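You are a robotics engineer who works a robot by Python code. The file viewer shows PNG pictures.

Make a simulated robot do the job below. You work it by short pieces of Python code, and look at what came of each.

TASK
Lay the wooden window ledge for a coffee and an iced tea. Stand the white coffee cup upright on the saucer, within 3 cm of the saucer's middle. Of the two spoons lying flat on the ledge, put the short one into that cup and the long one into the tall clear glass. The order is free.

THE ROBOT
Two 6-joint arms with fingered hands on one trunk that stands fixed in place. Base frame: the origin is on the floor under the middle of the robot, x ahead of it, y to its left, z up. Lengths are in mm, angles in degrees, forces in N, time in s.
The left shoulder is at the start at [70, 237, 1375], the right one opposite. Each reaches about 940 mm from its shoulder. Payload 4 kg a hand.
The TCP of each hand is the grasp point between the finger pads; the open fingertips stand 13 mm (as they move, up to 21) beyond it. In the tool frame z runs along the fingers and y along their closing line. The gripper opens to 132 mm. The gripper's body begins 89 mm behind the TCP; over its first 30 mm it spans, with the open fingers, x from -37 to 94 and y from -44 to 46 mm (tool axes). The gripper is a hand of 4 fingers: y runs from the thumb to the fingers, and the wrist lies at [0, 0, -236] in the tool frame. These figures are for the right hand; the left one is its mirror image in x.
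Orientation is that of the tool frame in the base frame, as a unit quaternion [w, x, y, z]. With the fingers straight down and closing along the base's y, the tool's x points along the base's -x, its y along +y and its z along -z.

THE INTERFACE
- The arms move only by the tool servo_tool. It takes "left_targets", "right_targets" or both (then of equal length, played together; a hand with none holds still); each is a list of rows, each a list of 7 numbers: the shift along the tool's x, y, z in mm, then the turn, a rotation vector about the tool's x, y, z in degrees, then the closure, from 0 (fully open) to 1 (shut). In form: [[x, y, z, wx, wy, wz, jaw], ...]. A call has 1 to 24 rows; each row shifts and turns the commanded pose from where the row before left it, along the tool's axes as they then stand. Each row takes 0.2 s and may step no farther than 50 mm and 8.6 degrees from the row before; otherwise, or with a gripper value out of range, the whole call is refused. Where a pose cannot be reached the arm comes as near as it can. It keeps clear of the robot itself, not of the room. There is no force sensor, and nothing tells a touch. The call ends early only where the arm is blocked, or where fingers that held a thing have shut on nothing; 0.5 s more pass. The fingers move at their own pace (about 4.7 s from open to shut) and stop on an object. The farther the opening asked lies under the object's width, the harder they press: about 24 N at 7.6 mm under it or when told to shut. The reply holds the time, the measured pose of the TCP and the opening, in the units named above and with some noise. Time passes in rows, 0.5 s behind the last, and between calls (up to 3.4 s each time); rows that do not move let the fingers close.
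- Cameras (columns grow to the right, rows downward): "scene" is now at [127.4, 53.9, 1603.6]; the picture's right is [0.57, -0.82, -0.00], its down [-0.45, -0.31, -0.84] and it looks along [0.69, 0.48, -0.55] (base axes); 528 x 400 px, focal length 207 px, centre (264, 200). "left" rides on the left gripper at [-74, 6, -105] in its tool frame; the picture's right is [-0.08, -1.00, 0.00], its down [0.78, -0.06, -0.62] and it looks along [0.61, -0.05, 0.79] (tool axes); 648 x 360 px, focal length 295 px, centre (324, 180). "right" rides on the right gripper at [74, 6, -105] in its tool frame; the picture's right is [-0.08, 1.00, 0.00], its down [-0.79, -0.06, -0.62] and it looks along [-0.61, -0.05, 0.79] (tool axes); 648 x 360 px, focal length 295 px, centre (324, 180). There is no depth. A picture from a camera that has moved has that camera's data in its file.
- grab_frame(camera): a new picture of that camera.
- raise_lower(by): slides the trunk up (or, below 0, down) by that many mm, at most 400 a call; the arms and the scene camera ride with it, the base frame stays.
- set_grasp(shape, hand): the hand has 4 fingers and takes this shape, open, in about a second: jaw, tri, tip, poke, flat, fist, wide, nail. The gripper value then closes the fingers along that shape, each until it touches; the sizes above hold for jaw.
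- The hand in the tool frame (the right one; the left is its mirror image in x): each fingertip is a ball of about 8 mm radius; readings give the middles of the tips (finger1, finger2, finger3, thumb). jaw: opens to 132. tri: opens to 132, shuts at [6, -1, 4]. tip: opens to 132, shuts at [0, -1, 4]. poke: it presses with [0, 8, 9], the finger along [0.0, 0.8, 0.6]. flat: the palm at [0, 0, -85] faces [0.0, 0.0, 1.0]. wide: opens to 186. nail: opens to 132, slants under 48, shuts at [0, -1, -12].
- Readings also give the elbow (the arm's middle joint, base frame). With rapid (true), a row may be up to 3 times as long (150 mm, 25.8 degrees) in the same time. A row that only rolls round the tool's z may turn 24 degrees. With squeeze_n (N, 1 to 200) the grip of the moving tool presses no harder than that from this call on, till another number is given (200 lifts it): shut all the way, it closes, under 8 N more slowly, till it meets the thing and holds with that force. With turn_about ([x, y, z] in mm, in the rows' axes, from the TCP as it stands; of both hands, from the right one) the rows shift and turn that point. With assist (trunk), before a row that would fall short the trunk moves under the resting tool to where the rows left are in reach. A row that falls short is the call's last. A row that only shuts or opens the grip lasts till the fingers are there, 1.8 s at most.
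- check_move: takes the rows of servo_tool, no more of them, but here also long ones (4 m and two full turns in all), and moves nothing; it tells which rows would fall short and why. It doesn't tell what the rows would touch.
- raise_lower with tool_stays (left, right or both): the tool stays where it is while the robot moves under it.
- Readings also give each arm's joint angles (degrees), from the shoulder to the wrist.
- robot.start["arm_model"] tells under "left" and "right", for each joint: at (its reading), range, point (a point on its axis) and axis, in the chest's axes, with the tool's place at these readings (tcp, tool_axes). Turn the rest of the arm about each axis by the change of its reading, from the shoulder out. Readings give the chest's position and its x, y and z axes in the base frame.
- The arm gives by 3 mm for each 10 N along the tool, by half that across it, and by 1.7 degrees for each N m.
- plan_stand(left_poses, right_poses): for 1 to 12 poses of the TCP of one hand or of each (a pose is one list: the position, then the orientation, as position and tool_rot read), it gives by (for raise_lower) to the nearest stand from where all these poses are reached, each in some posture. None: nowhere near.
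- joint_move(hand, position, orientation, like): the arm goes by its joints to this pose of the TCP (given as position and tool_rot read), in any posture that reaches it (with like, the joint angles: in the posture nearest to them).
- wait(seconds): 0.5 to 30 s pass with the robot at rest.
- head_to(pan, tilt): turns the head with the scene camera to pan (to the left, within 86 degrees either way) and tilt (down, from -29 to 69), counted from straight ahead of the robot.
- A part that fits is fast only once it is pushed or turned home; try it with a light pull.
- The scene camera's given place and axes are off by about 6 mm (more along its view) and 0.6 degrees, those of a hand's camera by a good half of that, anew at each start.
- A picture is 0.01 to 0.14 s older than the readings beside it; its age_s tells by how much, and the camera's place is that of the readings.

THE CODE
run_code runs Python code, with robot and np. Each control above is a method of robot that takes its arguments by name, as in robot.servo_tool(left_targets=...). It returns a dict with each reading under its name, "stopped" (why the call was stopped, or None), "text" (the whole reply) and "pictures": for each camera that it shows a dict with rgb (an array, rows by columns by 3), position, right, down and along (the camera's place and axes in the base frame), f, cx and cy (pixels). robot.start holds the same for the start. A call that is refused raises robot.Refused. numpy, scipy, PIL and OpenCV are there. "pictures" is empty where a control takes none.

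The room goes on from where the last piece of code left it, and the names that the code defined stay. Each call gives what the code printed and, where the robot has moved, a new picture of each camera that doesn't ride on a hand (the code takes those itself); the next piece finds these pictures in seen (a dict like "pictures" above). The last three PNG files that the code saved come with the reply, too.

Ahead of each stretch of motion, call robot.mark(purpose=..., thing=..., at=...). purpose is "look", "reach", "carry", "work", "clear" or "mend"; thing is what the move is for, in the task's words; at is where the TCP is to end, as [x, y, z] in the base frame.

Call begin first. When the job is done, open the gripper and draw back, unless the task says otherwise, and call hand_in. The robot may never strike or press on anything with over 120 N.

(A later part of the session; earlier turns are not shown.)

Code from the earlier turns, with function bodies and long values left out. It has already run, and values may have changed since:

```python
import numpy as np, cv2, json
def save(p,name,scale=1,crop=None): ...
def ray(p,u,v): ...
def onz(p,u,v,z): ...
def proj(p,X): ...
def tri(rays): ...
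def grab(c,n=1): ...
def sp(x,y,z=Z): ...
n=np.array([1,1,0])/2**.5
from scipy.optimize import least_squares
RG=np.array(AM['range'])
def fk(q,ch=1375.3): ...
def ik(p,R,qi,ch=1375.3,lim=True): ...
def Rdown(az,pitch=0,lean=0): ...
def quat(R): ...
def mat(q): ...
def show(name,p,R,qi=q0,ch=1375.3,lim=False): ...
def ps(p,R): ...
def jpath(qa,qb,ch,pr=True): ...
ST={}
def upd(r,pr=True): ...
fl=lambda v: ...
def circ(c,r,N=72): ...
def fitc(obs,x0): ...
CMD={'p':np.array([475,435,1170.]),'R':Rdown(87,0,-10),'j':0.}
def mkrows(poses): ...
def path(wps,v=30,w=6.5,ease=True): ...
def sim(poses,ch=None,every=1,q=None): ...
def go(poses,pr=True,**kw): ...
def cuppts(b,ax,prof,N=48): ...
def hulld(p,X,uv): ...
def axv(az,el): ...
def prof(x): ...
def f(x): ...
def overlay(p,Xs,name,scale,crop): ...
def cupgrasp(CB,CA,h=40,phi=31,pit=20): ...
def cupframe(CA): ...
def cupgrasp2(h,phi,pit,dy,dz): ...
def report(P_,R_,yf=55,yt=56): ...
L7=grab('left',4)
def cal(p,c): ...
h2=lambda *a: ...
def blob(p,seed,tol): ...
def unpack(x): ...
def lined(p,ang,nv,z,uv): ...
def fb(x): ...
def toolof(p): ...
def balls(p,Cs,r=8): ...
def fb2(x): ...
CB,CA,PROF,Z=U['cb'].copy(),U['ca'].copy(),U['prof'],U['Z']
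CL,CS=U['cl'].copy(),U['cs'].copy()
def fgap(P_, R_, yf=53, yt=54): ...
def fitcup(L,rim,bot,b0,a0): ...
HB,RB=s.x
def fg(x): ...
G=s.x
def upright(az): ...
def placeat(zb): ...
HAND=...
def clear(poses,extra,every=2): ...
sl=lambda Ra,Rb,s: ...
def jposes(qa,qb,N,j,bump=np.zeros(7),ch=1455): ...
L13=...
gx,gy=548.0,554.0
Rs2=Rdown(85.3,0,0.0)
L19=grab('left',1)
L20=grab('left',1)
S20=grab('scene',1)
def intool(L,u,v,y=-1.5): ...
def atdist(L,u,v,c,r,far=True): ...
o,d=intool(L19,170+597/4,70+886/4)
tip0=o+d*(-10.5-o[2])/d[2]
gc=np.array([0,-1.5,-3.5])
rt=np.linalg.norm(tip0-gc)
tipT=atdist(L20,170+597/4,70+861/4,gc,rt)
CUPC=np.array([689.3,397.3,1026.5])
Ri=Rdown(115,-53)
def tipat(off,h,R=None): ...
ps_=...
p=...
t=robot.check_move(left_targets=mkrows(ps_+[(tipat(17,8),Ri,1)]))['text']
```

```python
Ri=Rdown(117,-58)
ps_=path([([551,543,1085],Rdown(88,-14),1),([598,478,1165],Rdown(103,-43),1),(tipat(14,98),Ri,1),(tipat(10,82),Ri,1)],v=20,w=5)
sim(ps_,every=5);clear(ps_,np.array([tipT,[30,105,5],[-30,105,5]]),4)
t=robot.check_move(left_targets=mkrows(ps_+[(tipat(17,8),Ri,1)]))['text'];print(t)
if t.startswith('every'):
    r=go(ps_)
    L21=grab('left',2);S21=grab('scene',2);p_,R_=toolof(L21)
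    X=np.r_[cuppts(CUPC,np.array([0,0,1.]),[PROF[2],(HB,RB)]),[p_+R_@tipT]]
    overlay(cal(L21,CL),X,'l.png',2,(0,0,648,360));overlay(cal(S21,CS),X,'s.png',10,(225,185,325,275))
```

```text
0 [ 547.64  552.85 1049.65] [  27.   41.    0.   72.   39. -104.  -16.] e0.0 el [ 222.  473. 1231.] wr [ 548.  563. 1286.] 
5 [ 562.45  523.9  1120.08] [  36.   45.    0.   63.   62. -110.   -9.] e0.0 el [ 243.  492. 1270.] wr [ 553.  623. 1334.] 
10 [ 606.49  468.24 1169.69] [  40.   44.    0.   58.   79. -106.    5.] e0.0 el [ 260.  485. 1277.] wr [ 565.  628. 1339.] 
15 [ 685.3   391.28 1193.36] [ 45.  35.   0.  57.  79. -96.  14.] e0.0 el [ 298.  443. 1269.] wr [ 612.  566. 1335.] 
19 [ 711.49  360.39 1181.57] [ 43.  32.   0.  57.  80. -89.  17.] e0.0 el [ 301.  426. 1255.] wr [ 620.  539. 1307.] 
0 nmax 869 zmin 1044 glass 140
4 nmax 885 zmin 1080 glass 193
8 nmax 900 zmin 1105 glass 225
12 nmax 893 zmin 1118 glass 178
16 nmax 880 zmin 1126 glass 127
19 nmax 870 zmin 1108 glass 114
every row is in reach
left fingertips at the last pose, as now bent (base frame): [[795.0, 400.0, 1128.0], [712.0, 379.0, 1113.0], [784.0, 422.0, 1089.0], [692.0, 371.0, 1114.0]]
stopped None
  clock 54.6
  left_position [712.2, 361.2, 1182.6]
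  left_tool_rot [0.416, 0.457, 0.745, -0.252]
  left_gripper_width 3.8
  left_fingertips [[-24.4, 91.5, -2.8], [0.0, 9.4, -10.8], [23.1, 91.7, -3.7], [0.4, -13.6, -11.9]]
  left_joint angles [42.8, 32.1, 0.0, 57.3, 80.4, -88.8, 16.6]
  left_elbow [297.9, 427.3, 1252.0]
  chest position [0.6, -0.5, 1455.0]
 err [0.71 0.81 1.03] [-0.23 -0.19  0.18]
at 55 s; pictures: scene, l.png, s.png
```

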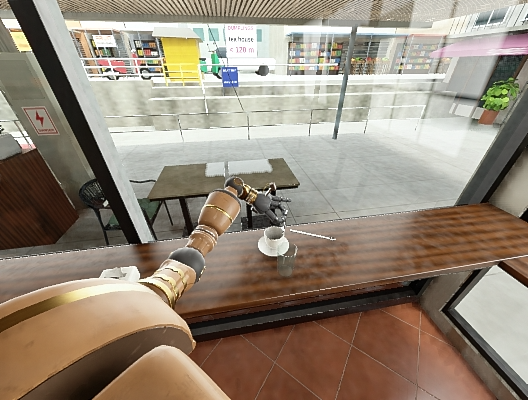

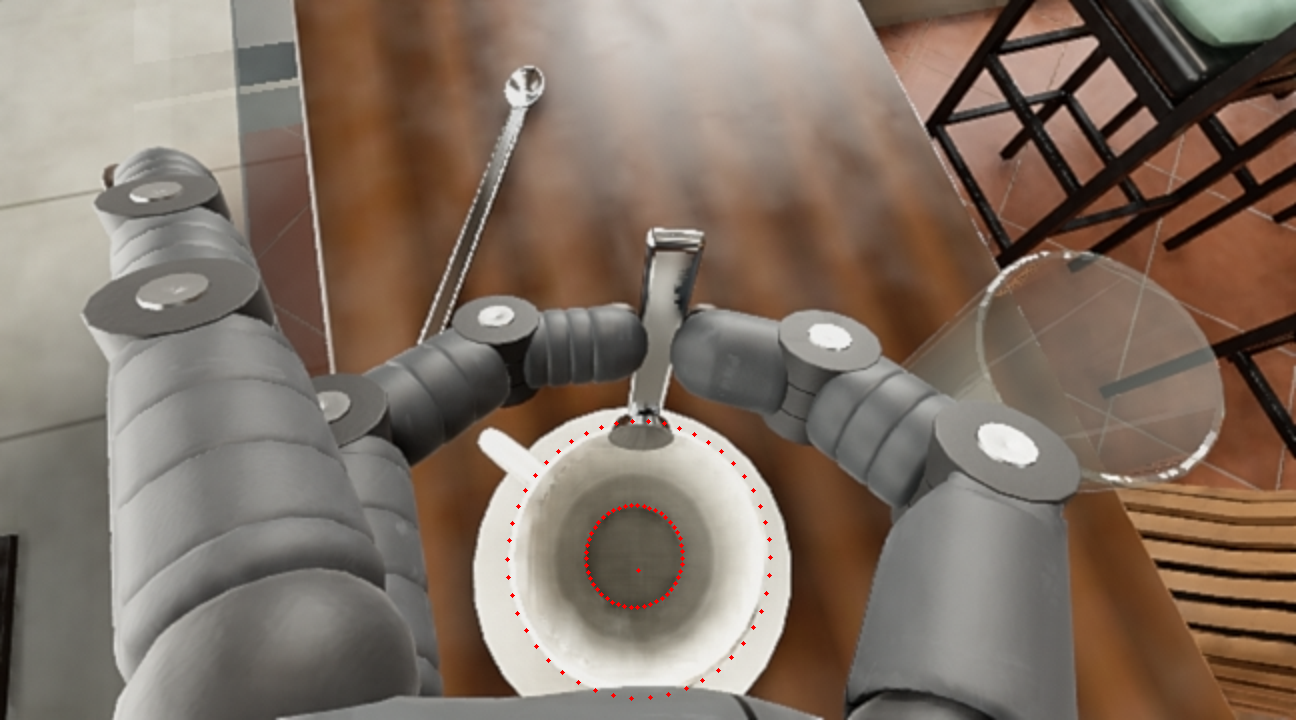

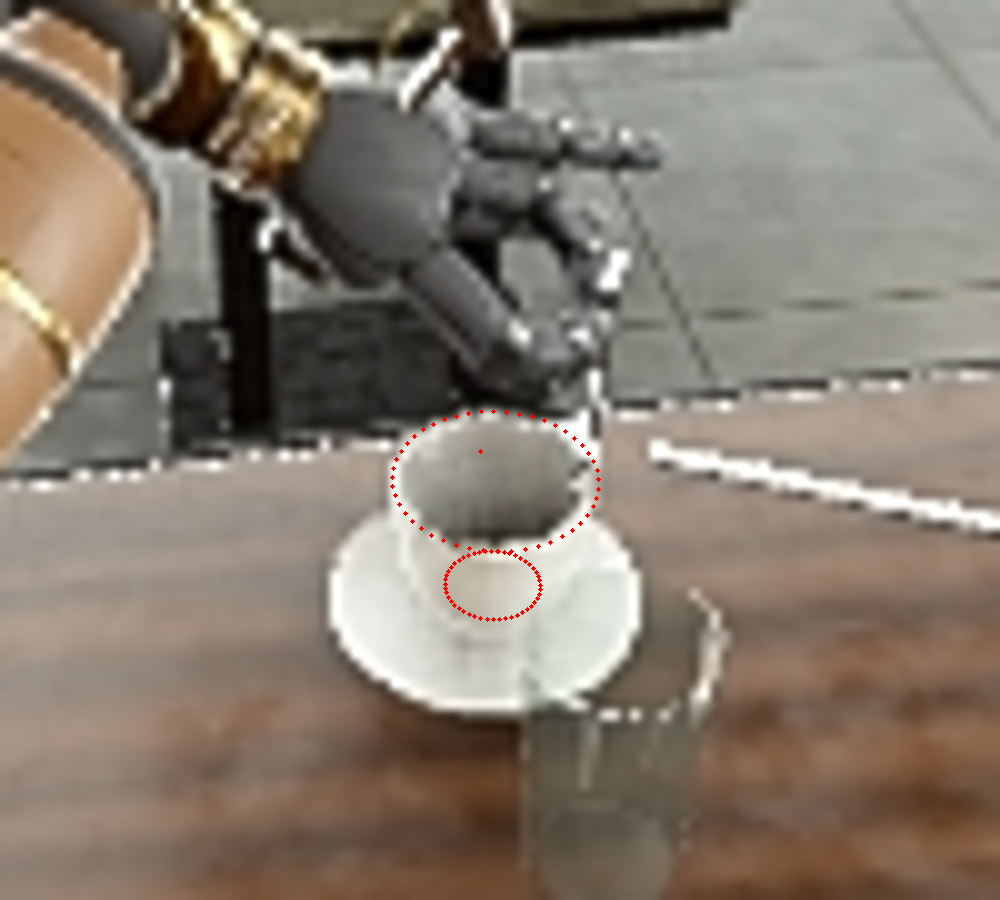

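```python
L21=grab('left',5);p_,R_=toolof(L21)
endT=atdist(L21,676/2,231/2,gc,33,False);endT2=atdist(L21,676/2,231/2,gc,33,True)
tipT=atdist(L21,641/2,450/2,gc,rt);print(tipT,endT,endT2,'tip',p_+R_@tipT-CUPC,'dir',R_@(tipT-gc)/rt)
save(L21,'l2.png',6,(260,100,400,250))
ps_=path([(tipat(-10,68),Ri,1),(tipat(12,45),Ri,1),(tipat(14,22),Ri,1)],v=15)
sim(ps_,every=2)
r=go(ps_)
L22=grab('left',2);S22=grab('scene',2);p_,R_=toolof(L22)
X=np.r_[cuppts(CUPC,np.array([0,0,1.]),[PROF[2],(HB,RB)]),[p_+R_@tipT]]
overlay(cal(L22,CL),X,'l.png',2,(0,0,648,360));overlay(cal(S22,CS),X,'s.png',10,(225,185,325,275))
```

```text
[81.1  -2.39 35.72] [-29.44  -2.14 -18.36] [-7.07 -5.96 28.38] tip [ 16.47 -29.21  66.98] dir [-0.05  0.09 -0.99]
0 [ 707.98  366.29 1181.99] [ 43.  33.   0.  57.  81. -89.  16.] e0.0 el [ 298.  430. 1256.] wr [ 617.  545. 1307.] 
2 [ 697.23  386.68 1177.94] [ 42.  35.   0.  56.  83. -90.  15.] e0.0 el [ 290.  441. 1258.] wr [ 606.  565. 1303.] 
4 [ 691.87  398.5  1155.44] [ 41.  35.   0.  53.  84. -89.  11.] e0.0 el [ 286.  444. 1256.] wr [ 601.  577. 1281.] 
6 [ 691.28  399.77 1136.2 ] [ 41.  35.   0.  50.  83. -89.   8.] e0.0 el [ 286.  441. 1253.] wr [ 600.  578. 1261.] 
stopped None
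  clock 56.4
  left_position [690.4, 400.3, 1135.8]
  left_tool_rot [0.415, 0.456, 0.745, -0.252]
  left_gripper_width 3.8
  left_fingertips [[-24.4, 91.5, -2.8], [0.0, 9.4, -10.8], [23.1, 91.7, -3.7], [0.4, -13.6, -11.9]]
  left_joint angles [40.6, 34.8, 0.0, 50.4, 83.5, -88.3, 7.9]
  left_elbow [284.9, 441.9, 1251.2]
  chest position [0.6, -0.1, 1454.9]
 err [-0.88  0.53 -0.4 ] [-0.22 -0.13  0.06]
at 56 s; pictures: scene, l2.png, l.png, s.png
```

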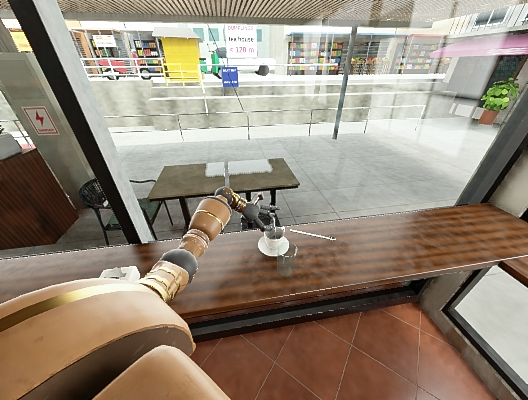

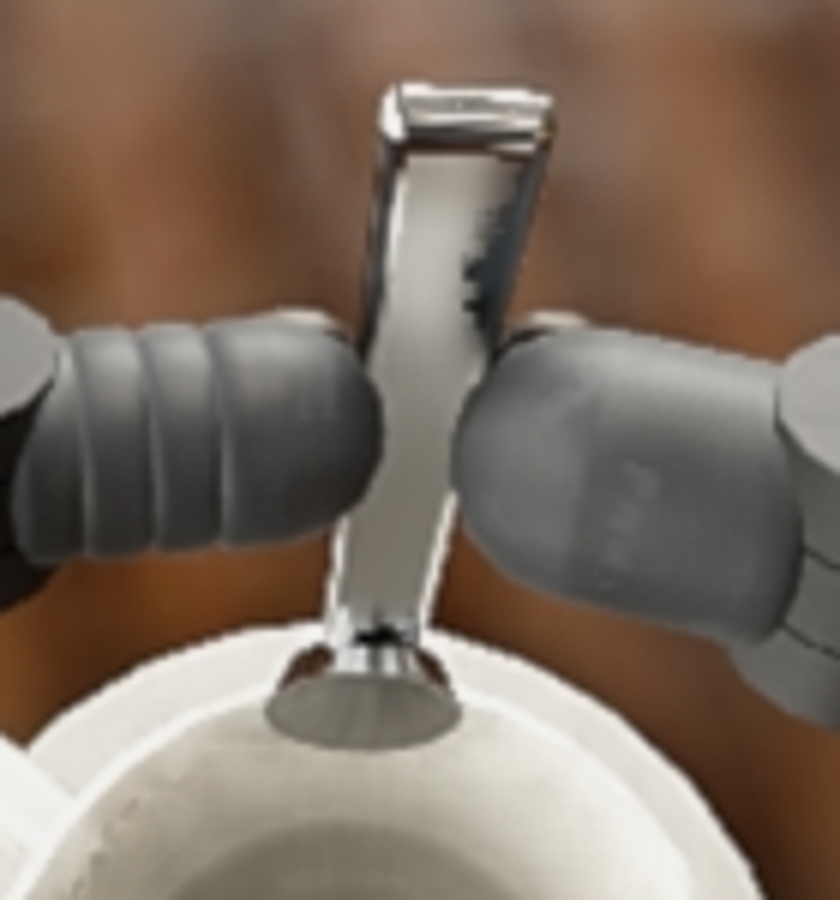

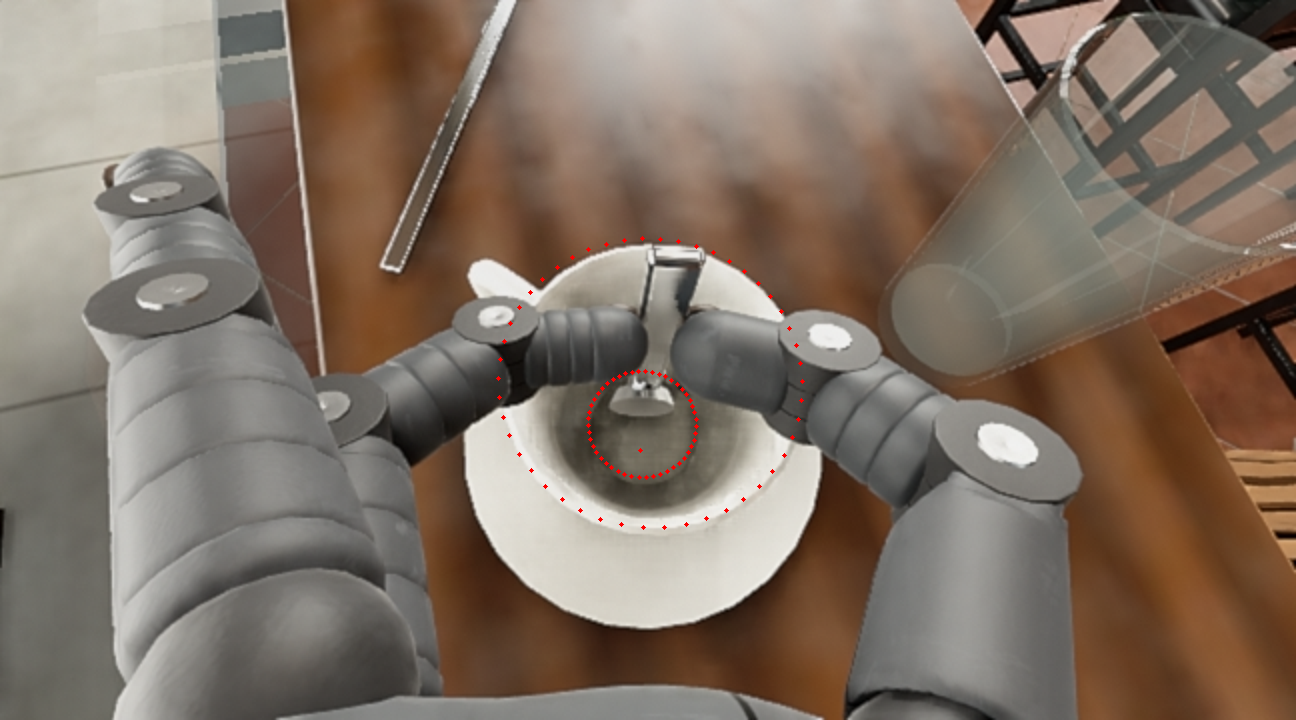

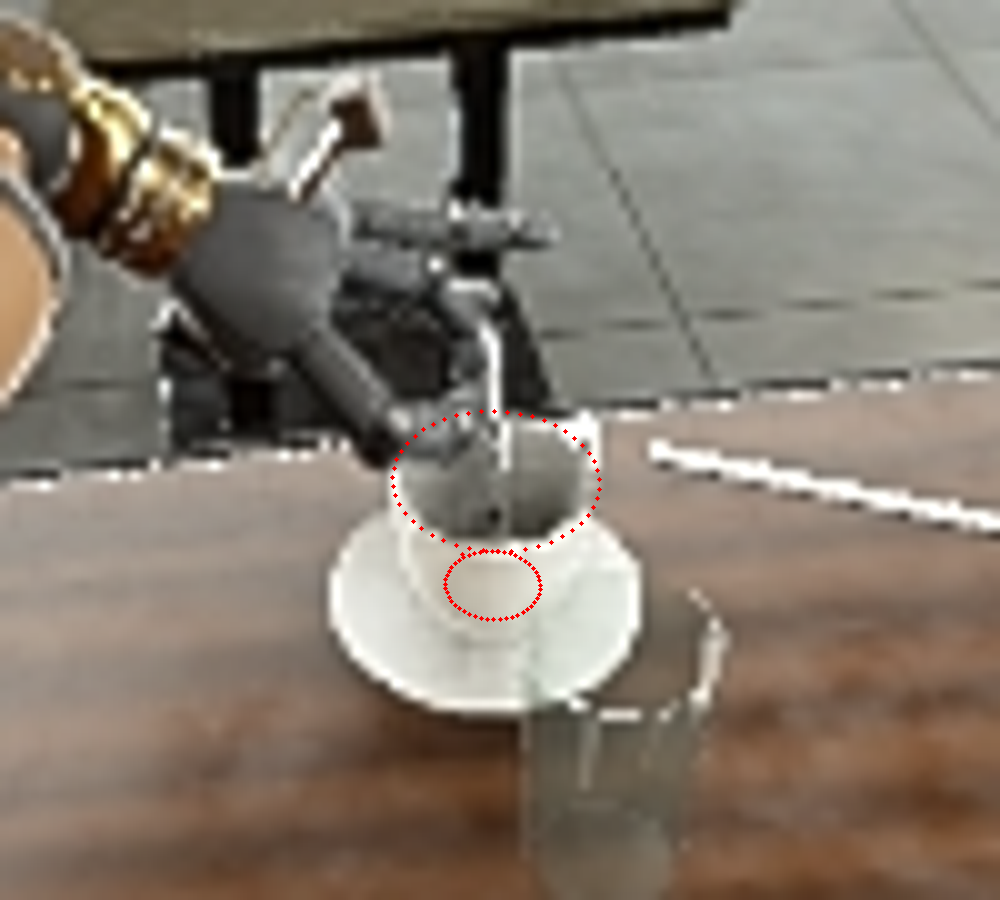

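```python
L22=grab('left',4)
tipT=atdist(L22,643/2,417/2,gc,rt);p_,R_=toolof(L22);print(p_+R_@tipT-CUPC)
d=axv(117,0);tp=CUPC+6*d+[0,0,5.0]
def gripat(th,dz=0): 
    th=np.radians(th);return tp+rt*(-np.sin(th)*d+[0,0,np.cos(th)])+[0,0,dz]-Ri@gc
ps_=[(gripat(0,10),Ri,1),(gripat(0,3),Ri,1),(gripat(2,0),Ri,1),(gripat(8),Ri,1),(gripat(15),Ri,1),(gripat(21),Ri,1),(gripat(24),Ri,1)]
print([p for p,_,_ in ps_])
r=go(ps_)
L23=grab('left',1);save(L23,'l.png',2);S23=grab('scene',1);save(S23,'s.png',10,(225,185,325,275))
```

```text
[-0.3   1.67 20.77]
[array([ 689.26,  400.68, 1129.76]), array([ 689.26,  400.68, 1122.76]), array([ 690.69,  397.88, 1119.7 ]), array([ 694.95,  389.51, 1118.88]), array([ 699.85,  379.9 , 1116.69]), array([ 703.92,  371.91, 1113.77]), array([ 705.9 ,  368.03, 1111.97])]
stopped None
  clock 58.2
  left_position [707.2, 367.5, 1110.6]
  left_tool_rot [0.415, 0.456, 0.745, -0.252]
  left_gripper_width 3.8
  left_fingertips [[-24.4, 91.5, -2.8], [0.0, 9.4, -10.8], [23.1, 91.7, -3.7], [0.4, -13.6, -11.9]]
  left_joint angles [40.9, 30.7, 0.0, 49.0, 80.3, -85.5, 7.1]
  left_elbow [293.8, 418.8, 1243.7]
  chest position [0.8, -0.3, 1454.9]
 err [ 1.3  -0.53 -1.37] [-0.22 -0.13  0.06]
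at 58 s; pictures: scene, l.png, s.png
```

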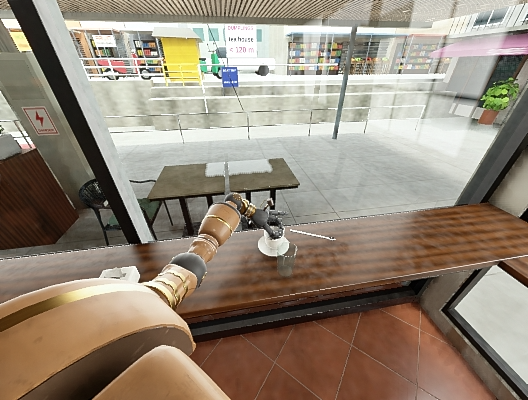

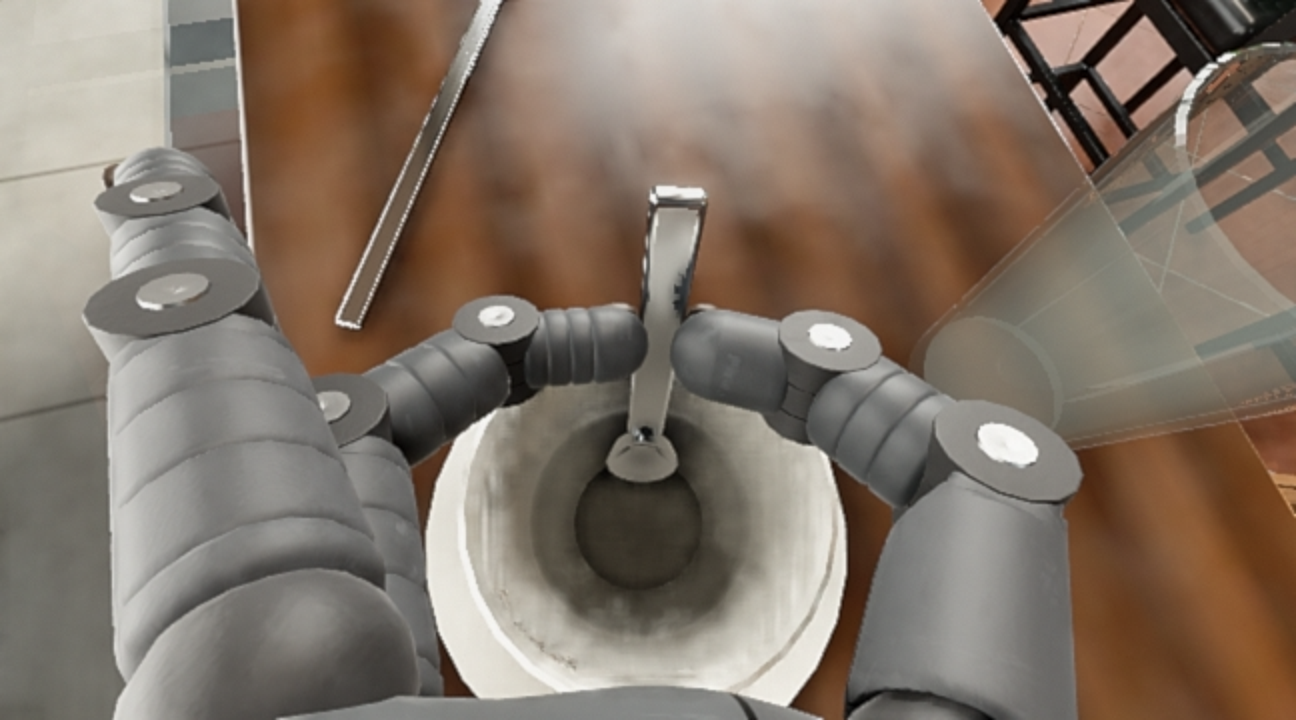

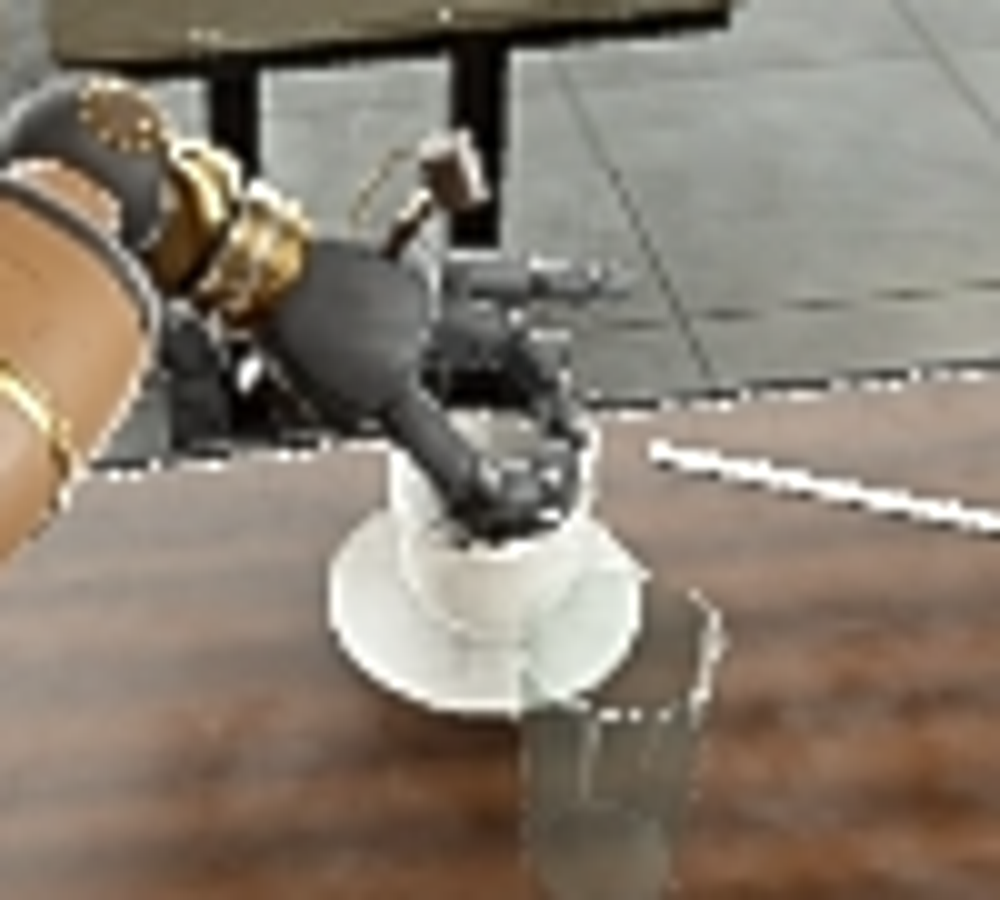

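```python
robot.mark(purpose='clear',thing='short spoon',at=fl(CMD['p']+[-5,15,60]))
r=go([(CMD['p'].copy(),Ri,0.78)])
L24=grab('left',1);save(L24,'l.png',2)
c21,c22,c23=[cal(L,CL) for L in (L21,L22,L23)]
print('end',tri([ray(c22,390/2,271/2),ray(c23,347/2,327/2),ray(cal(L13,CL),499/2,56/2),ray(cal(L7,CL),816/2,397/2)]))
for c,uv in [(c22,[(390,271),(507,2)]),(c23,[(347,327),(492,2)]),(c21,[(430,335),(519,110)])]: print([onz(c,u/2,v/2,Z+2.5) for u,v in uv])
print('bowl',onz(c21,524/2,86/2,Z+8),'tip',onz(c21,531/2,66/2,Z+9))
r21=h2((977,345),(990,290),(1020,260),(1065,250),(1130,268),(1185,312),(1218,370),(1222,420),(1200,462),(1165,482),(1110,482))
r22=h2((1058,85),(1075,45),(1110,17),(1160,14),(1230,35),(1290,75),(1075,140),(1130,205),(1200,245),(1260,253))
def fg2(x):
    X=circ([x[0],x[1],Z+x[3]],x[4]);return np.r_[fg(x),.4*hulld(c21,X,r21),.4*hulld(c22,X,r22)]
s=least_squares(fg2,G);G=s.x;print('glass',G,np.abs(s.fun).mean())
GX=np.r_[circ([G[0],G[1],Z],G[2]),circ([G[0],G[1],Z+G[3]],G[4])];overlay(c22,GX,'l2.png',4,(420,0,648,220))
```

```text
stopped None
  clock 60.6
  left_position [704.6, 369.6, 1111.8]
  left_tool_rot [0.415, 0.456, 0.745, -0.252]
  left_gripper_width 28.7
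  left_fingertips [[-22.4, 102.1, -12.4], [-0.1, 21.9, -10.7], [23.7, 99.7, -10.5], [0.5, -23.4, -12.1]]
  left_joint angles [40.8, 30.8, 0.0, 49.0, 80.5, -85.6, 6.9]
  left_elbow [294.2, 422.2, 1243.3]
  chest position [0.5, 0.1, 1454.9]
 err [-1.3   1.57 -0.17] [-0.22 -0.13  0.06]
end (array([ 817.83,  391.07, 1022.52]), [np.float64(0.28048436062774995), np.float64(1.2488404556762163), np.float64(1.5306507470104551), np.float64(0.6680359351903471)])
[array([ 818.47,  391.03, 1021.29]), array([ 865.35,  231.61, 1021.29])]
[array([ 818.86,  392.14, 1021.29]), array([ 867.96,  225.3 , 1021.29])]
[array([ 830.72,  356.3 , 1021.29]), array([ 871.85,  214.63, 1021.29])]
bowl [ 875.67  202.16 1026.79] tip [ 879.89  188.04 1027.79]
glass [596.77 286.07  29.1  124.69  36.35] 0.569182456984989
at 61 s; pictures: scene, l.png, l2.png
```

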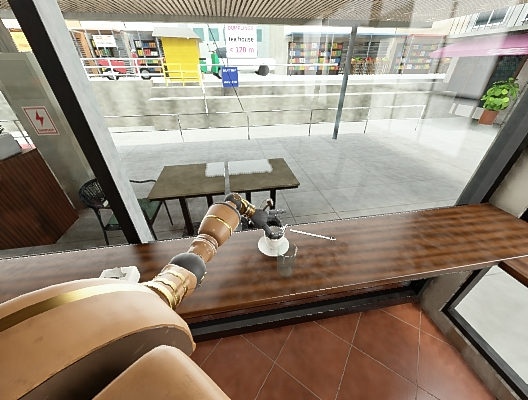

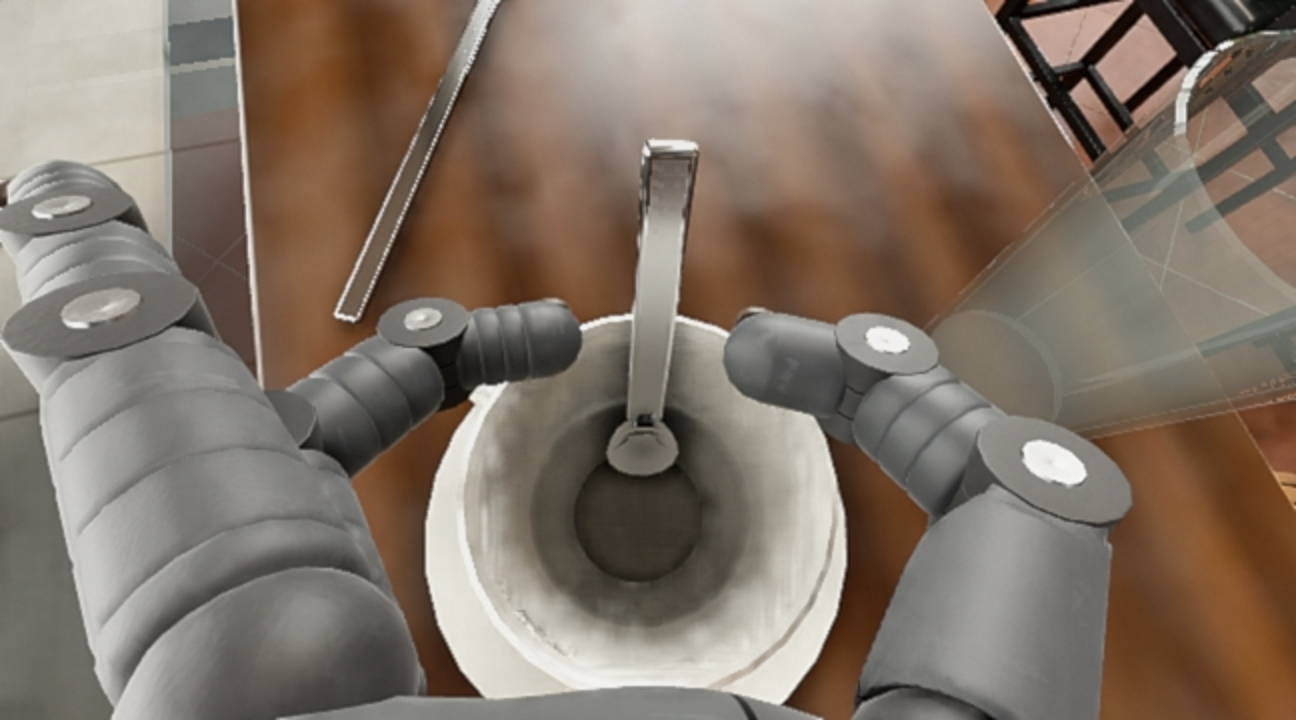

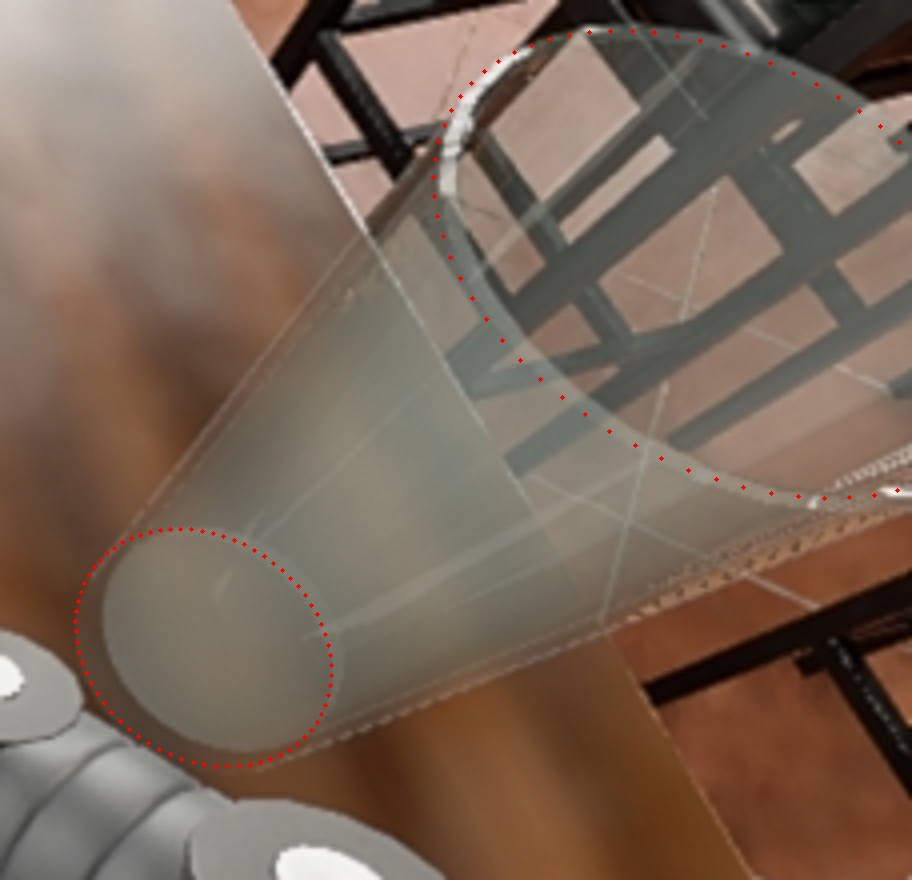

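```python
LE=np.array([818.7,391.5,Z]);laz=286.5;ld=axv(laz,0)
SS=np.linspace([697,382,1033],[718,342,1146],8)
OBS=np.r_[GX[72::3],SS,cuppts(CUPC,np.array([0,0,1.]),[PROF[2]],16),[[766,391,1085],[766,391,1050],[750,392,1090]]]
def segd(X,a,b):
    t=np.clip((X-a)@(b-a)/((b-a)@(b-a)),0,1);return np.linalg.norm(X-a-np.outer(t,b-a),axis=1),t
def boxd(Y,lo,hi): return np.linalg.norm(np.maximum(np.maximum(np.array(lo)-Y,Y-np.array(hi)),0),axis=1).min()
def armclear(poses,ch,q=None,every=1,extra=None):
    q=np.array(ST['left_joint angles']) if q is None else q
    for i,(p,R,j) in enumerate(poses):
        qi=q.copy();qi[3]=max(qi[3],25);q,e=ik(p,R,qi,ch,False);pts=fk(q,ch)[2]
        d,t=segd(OBS,pts[4],pts[5]);fa=(d-np.interp(t,[0,.15,.65,.75,1],[50,64,64,45,42])).min()
        Y=(OBS-p)@R
        hd_=min(boxd(Y,[-40,-46,-236],[40,46,-85]),boxd(Y,[-13,-76,-85],[13,76,-2]),boxd(Y,[-35,40,-85],[35,111,3]),boxd(Y,[-98,-15,-150],[-40,25,-90]))
        W=np.r_[HAND,[[33,111,-5],[-33,111,-5]]]@R.T+p
        bad=((q<RG[:,0]-1e-6)|(q>RG[:,1]+1e-6)).any() or e>.5
        if i%every==0 or bad or i==len(poses)-1: print(i,np.round(p),np.round(q),'e%.1f fore %.0f hand %.0f n %.0f zmin %.0f'%(e,fa,hd_,(W@n).max(),W[:,2].min()),'el',np.round(pts[3]),'' if extra is None else np.round(p+R@extra),'BAD' if bad else '')
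    return q
gl=LE+60*ld;print(gl)
NP=np.array([0,-1.5,-2.5])
for lean in [17,18,19,20,22,25]:
    R=Rdown(laz-180,0,-lean);p=gl+[0,0,200]-R@NP
    q,e=ik(p,R,np.array([70,6,0,30,0,-75,12.]),1455)
    print(lean,q,round(e,1),robot.check_move(left_targets=mkrows([(np.array([740,360,1215.]),Rdown(110,-25,-15),.78),(p,R,.78)]))['text'].split('\n')[0])
```

```text
[ 835.74  333.97 1018.79]
17 [ 83.9    6.41   0.    10.23  -2.35 -76.95  10.41] 2.4 every row is in reach
18 [ 82.39   6.36   0.    13.19  -2.38 -77.94  10.47] 0.0 every row is in reach
19 [ 77.71   6.38   0.    22.5   -2.06 -81.62  10.46] 0.0 every row is in reach
20 [ 75.24   6.38   0.    27.31  -2.   -82.98  10.52] 0.0 every row is in reach
22 [ 71.64   6.36   0.    34.13  -2.05 -84.27  10.66] 0.0 every row is in reach
25 [ 67.55   6.31   0.    41.59  -2.3  -84.73  10.9 ] 0.0 every row is in reach
at 61 s; pictures: scene
```

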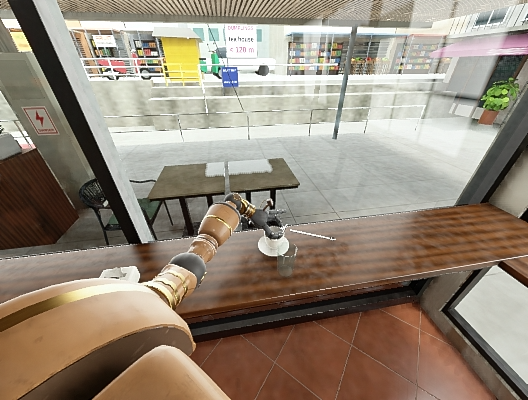

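```python
lw=axv(laz+90,0)   # across the spoon, away from the robot
FT=np.array([0,91.5,-3.2])
def rake(shift,lean,dz=0,s=110,off=15.5):
    R=Rdown(laz-180,0,lean);return LE+s*ld+off*lw+np.r_[shift,8+dz]-R@FT,R
ph,Rh=rake([0,0],-4,200);ph=ph-3*lw
p0=CMD['p'].copy()
ps_=path([(p0-28*Ri[:,2]+[0,0,8],Ri,.78),([695,385,1185],Rdown(115,-48),.78),([730,325,1218],Rdown(110,-22,-3),.78),(ph,Rh,.78)],v=20,w=6)
ps_=[(p,R,.78 if i<7 else 1.0) for i,(p,R,j) in enumerate(ps_)]
q=armclear(ps_,1455)
print(robot.check_move(left_targets=mkrows(ps_))['text'])
for dzz in [60,120,165]: armclear([(ph-[0,0,dzz],Rh,1)],1455-dzz,q)
print('rake')
q=armclear([rake(np.array([-70,-56])*f_,-2.5+17*f_)+(1,) for f_ in np.linspace(0,1,5)],1290,q)
R=Rdown(laz-180,0,-1);armclear([(gl+[-67,-55,0]-R@NP,R,1)],1290,q)
```

```text
0 [ 702.  377. 1118.] [ 41.  32.   0.  49.  81. -87.   7.] e0.0 fore 158 hand 0 n 875 zmin 1092 el [ 293.  425. 1246.]  
1 [ 695.  389. 1131.] [ 41.  34.   0.  51.  82. -88.   8.] e0.0 fore 177 hand 8 n 879 zmin 1106 el [ 288.  434. 1249.]  
2 [ 695.  389. 1149.] [ 42.  34.   0.  54.  79. -90.  12.] e0.0 fore 187 hand 25 n 879 zmin 1125 el [ 291.  436. 1254.]  
3 [ 695.  387. 1171.] [ 44.  34.   0.  57.  75. -93.  16.] e0.0 fore 192 hand 48 n 878 zmin 1148 el [ 298.  435. 1261.]  
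4 [ 695.  385. 1186.] [ 46.  33.   0.  59.  71. -97.  18.] e0.0 fore 193 hand 56 n 877 zmin 1166 el [ 307.  432. 1268.]  
5 [ 698.  377. 1197.] [  48.   31.    0.   61.   64. -100.   20.] e0.0 fore 187 hand 60 n 874 zmin 1180 el [ 319.  421. 1273.]  
6 [ 706.  365. 1206.] [  51.   28.    0.   62.   55. -104.   21.] e0.0 fore 177 hand 63 n 871 zmin 1194 el [ 336.  403. 1280.]  
7 [ 715.  349. 1213.] [  54.   24.    0.   61.   46. -107.   21.] e0.0 fore 172 hand 65 n 867 zmin 1205 el [ 354.  381. 1289.]  
8 [ 725.  333. 1217.] [  57.   19.    0.   60.   37. -109.   19.] e0.0 fore 164 hand 68 n 863 zmin 1213 el [ 371.  356. 1299.]  
9 [ 735.  318. 1218.] [  60.   15.    0.   57.   28. -110.   18.] e0.0 fore 159 hand 71 n 859 zmin 1218 el [ 385.  332. 1310.]  
10 [ 745.  303. 1218.] [  63.   11.    0.   53.   19. -110.   16.] e0.0 fore 160 hand 77 n 855 zmin 1222 el [ 397.  307. 1323.]  
11 [ 756.  288. 1218.] [  66.    7.    0.   47.   11. -108.   15.] e0.0 fore 168 hand 84 n 852 zmin 1225 el [ 408.  283. 1341.]  
12 [ 768.  272. 1217.] [  71.    4.    0.   39.    3. -105.   14.] e0.0 fore 184 hand 93 n 849 zmin 1229 el [ 418.  260. 1367.]  
13 [ 775.  264. 1217.] [  74.    2.    0.   33.   -0. -103.   15.] e0.0 fore 196 hand 99 n 847 zmin 1230 el [ 422.  249. 1386.]  
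every row is in reach
left fingertips at the last pose, as now bent (base frame): [[878.0, 270.0, 1236.0], [795.0, 270.0, 1230.0], [863.0, 314.0, 1234.0], [751.0, 257.0, 1227.0]]
0 [ 775.  264. 1157.] [  74.    2.    0.   33.   -0. -103.   15.] e0.0 fore 137 hand 71 n 847 zmin 1170 el [ 422.  249. 1326.]  
0 [ 775.  264. 1097.] [  74.    2.    0.   33.   -0. -103.   15.] e0.0 fore 76 hand 61 n 847 zmin 1110 el [ 422.  249. 1266.]  
0 [ 775.  264. 1052.] [  74.    2.    0.   33.   -0. -103.   15.] e0.0 fore 29 hand 51 n 847 zmin 1065 el [ 422.  249. 1221.]  
rake
0 [ 777.  265. 1020.] [ 76.   2.   0.  22.  -0. -96.  14.] e0.0 fore 21 hand 51 n 850 zmin 1029 el [ 425.  250. 1237.]  
1 [ 760.  250. 1026.] [  76.    1.    0.   24.    1. -102.   15.] e0.0 fore 22 hand 60 n 828 zmin 1028 el [ 425.  245. 1233.]  
2 [ 742.  236. 1033.] [  76.    1.    0.   25.    2. -107.   16.] e0.0 fore 25 hand 62 n 805 zmin 1027 el [ 425.  240. 1233.]  
3 [ 725.  223. 1040.] [  76.   -0.    0.   26.    3. -112.   18.] e0.0 fore 29 hand 60 n 783 zmin 1025 el [ 425.  236. 1234.]  
4 [ 709.  209. 1047.] [  76.   -1.    0.   26.    5. -116.   19.] e0.0 fore 33 hand 55 n 761 zmin 1024 el [ 425.  231. 1236.]  BAD
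0 [ 770.  279. 1016.] [ 76.   3.   0.  22.   1. -97.  13.] e0.0 fore 20 hand 35 n 855 zmin 1023 el [ 424.  258. 1234.]
at 61 s; pictures: scene
```

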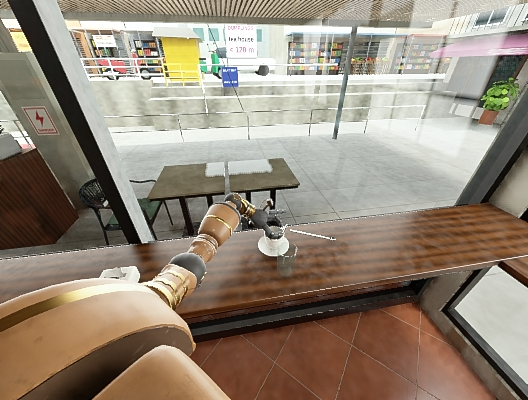

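```python
ph,Rh=rake([0,0],-4,190);ph=ph-1*lw
ps_=path([(p0-28*Ri[:,2]+[0,0,8],Ri,.78),([695,385,1180],Rdown(115,-48),.78),([730,325,1207],Rdown(110,-22,-3),.78),(ph,Rh,.78)],v=20,w=6)
ps_=[(p,R,.78 if i<8 else 1.0) for i,(p,R,j) in enumerate(ps_)]
armclear(ps_,1455,every=4)
r=go(ps_[:4],pr=False)
robot.mark(purpose='reach',thing='long spoon',at=fl(rake([0,0],-2.5)[0]))
r=go(ps_[4:])
L25=grab('left',2);S25=grab('scene',2);save(L25,'l.png',2)
def forepts():
    pts=fk(np.array(ST['left_joint angles']),ST['chest position'][2])[2];a,b=pts[4],pts[5];Lf=np.linalg.norm(b-a)
    return cuppts(a,b-a,[(t*Lf,r_) for t,r_ in zip([0,.15,.4,.65,.75],[50,64,64,64,45])])
overlay(cal(S25,CS),forepts(),'s.png',6,(160,150,340,300))
```

```text
0 [ 702.  377. 1118.] [ 41.  32.   0.  49.  81. -87.   7.] e0.0 fore 158 hand 0 n 875 zmin 1092 el [ 293.  425. 1246.]  
4 [ 695.  384. 1183.] [ 46.  33.   0.  59.  69. -97.  18.] e0.0 fore 190 hand 53 n 876 zmin 1163 el [ 308.  430. 1267.]  
8 [ 726.  331. 1207.] [  57.   19.    0.   59.   36. -108.   19.] e0.0 fore 158 hand 57 n 862 zmin 1203 el [ 370.  353. 1295.]  
12 [ 770.  272. 1207.] [  71.    4.    0.   38.    3. -104.   14.] e0.0 fore 179 hand 87 n 850 zmin 1218 el [ 417.  260. 1366.]  
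13 [ 777.  264. 1207.] [  74.    2.    0.   31.   -0. -101.   15.] e0.0 fore 193 hand 94 n 849 zmin 1220 el [ 423.  249. 1387.]  
 err [-0.51 -0.51  0.79] [ 0.03 -0.02 -0.08]
stopped None
  clock 65.1
  left_position [777.7, 263.4, 1207.0]
  left_tool_rot [0.021, 0.599, 0.8, 0.028]
  left_gripper_width 0.0
  left_fingertips [[-22.8, 92.3, -4.1], [-0.5, 4.0, -10.8], [22.9, 96.7, -6.4], [-0.6, -9.8, -13.3]]
  left_joint angles [73.7, 1.9, 0.0, 31.3, -0.4, -101.1, 14.4]
  left_elbow [427.4, 249.6, 1384.9]
  chest position [0.3, -0.9, 1454.6]
 err [ 1.16 -0.89 -0.21] [-0.01 -0.01  0.15]
at 65 s; pictures: scene, l.png, s.png
```

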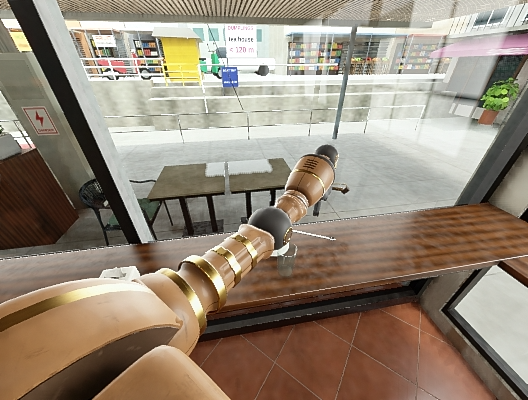

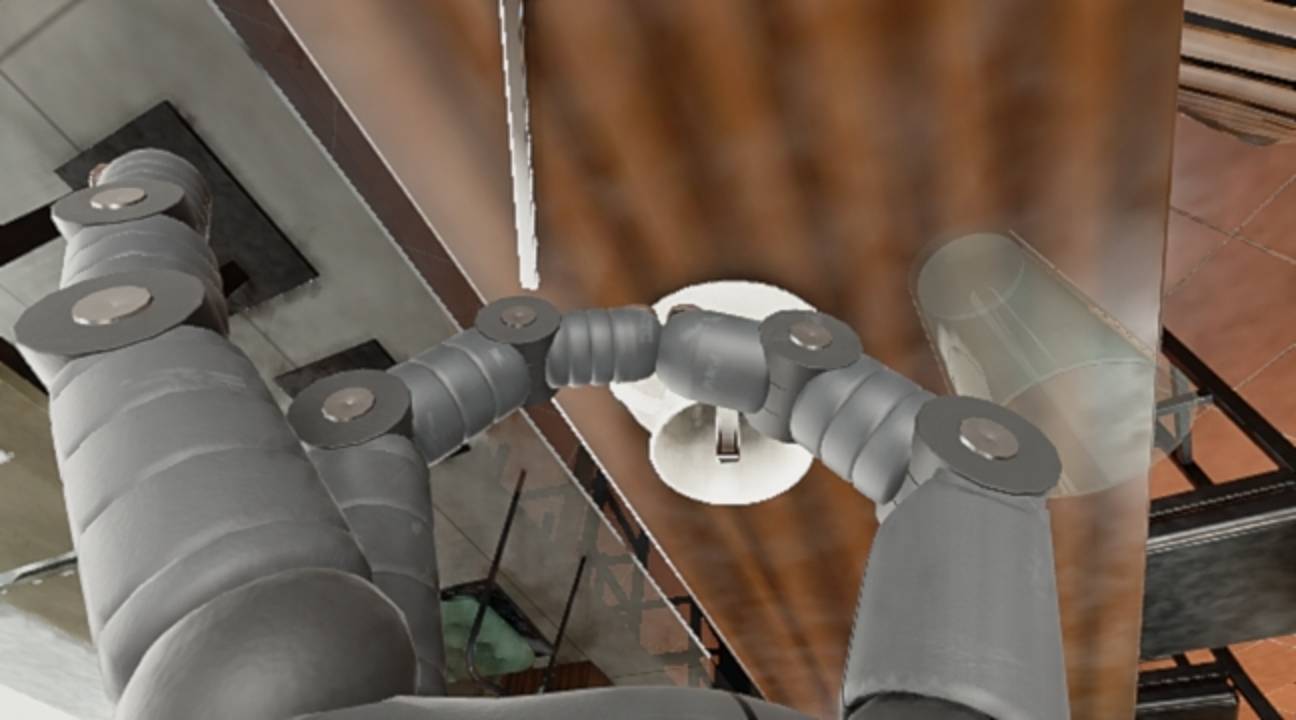

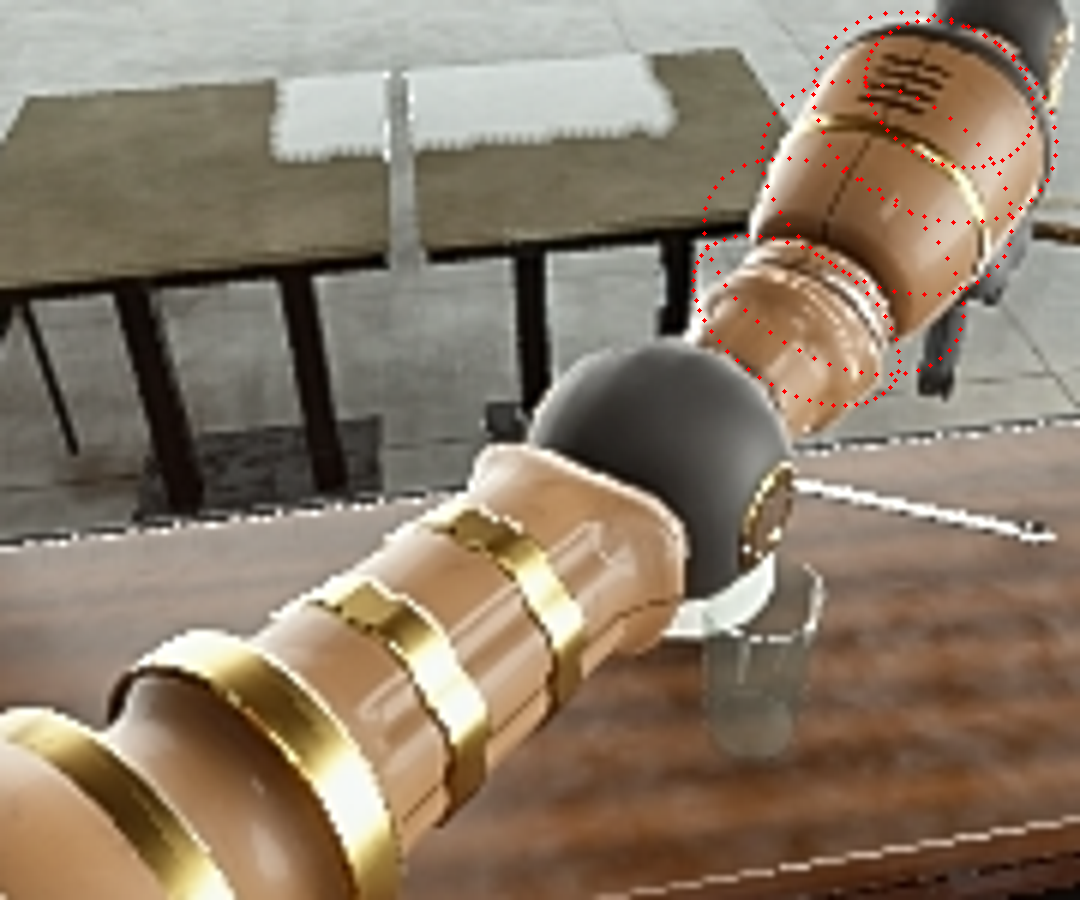

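```python
r=upd(robot.raise_lower(by=-150));CMD['p']=CMD['p']-[0,0,150]
print(np.array(r['left_position'])-CMD['p'])
L26=grab('left',3);S26=grab('scene',3);p_,R_=toolof(L26)
LS=np.array([LE+s_*ld+[0,0,3] for s_ in np.arange(0,214,10)])
T=np.array(r['left_fingertips'])@R_.T+p_;print(T,(T-LE)@lw,(T-LE)@ld)
overlay(cal(L26,CL),np.r_[LS,balls(cal(L26,CL),T)],'l.png',2,(0,0,648,360));overlay(cal(S26,CS),LS,'s.png',6,(200,150,380,300))
```

```text
stopped None
  clock 67.5
  left_position [776.7, 263.4, 1058.3]
  left_tool_rot [0.021, 0.599, 0.8, 0.029]
  left_gripper_width 0.0
  left_fingertips [[-22.9, 91.4, -3.1], [-0.5, 4.0, -10.8], [23.1, 92.2, -3.3], [-0.6, -9.8, -13.3]]
  left_joint angles [73.7, 2.0, 0.0, 31.4, -0.4, -101.2, 14.4]
  left_elbow [420.3, 248.1, 1233.1]
  chest position [0.5, 1.5, 1304.6]
[ 0.16 -0.89  1.09]
[[ 870.72  265.9  1066.33]
 [ 780.24  262.64 1067.87]
 [ 858.5   310.25 1066.55]
 [ 766.9   258.62 1069.4 ]] [ 14.21 -73.47  15.08 -87.41] [135.2  112.63  89.21 112.7 ]
at 68 s; pictures: scene, l.png, s.png
```

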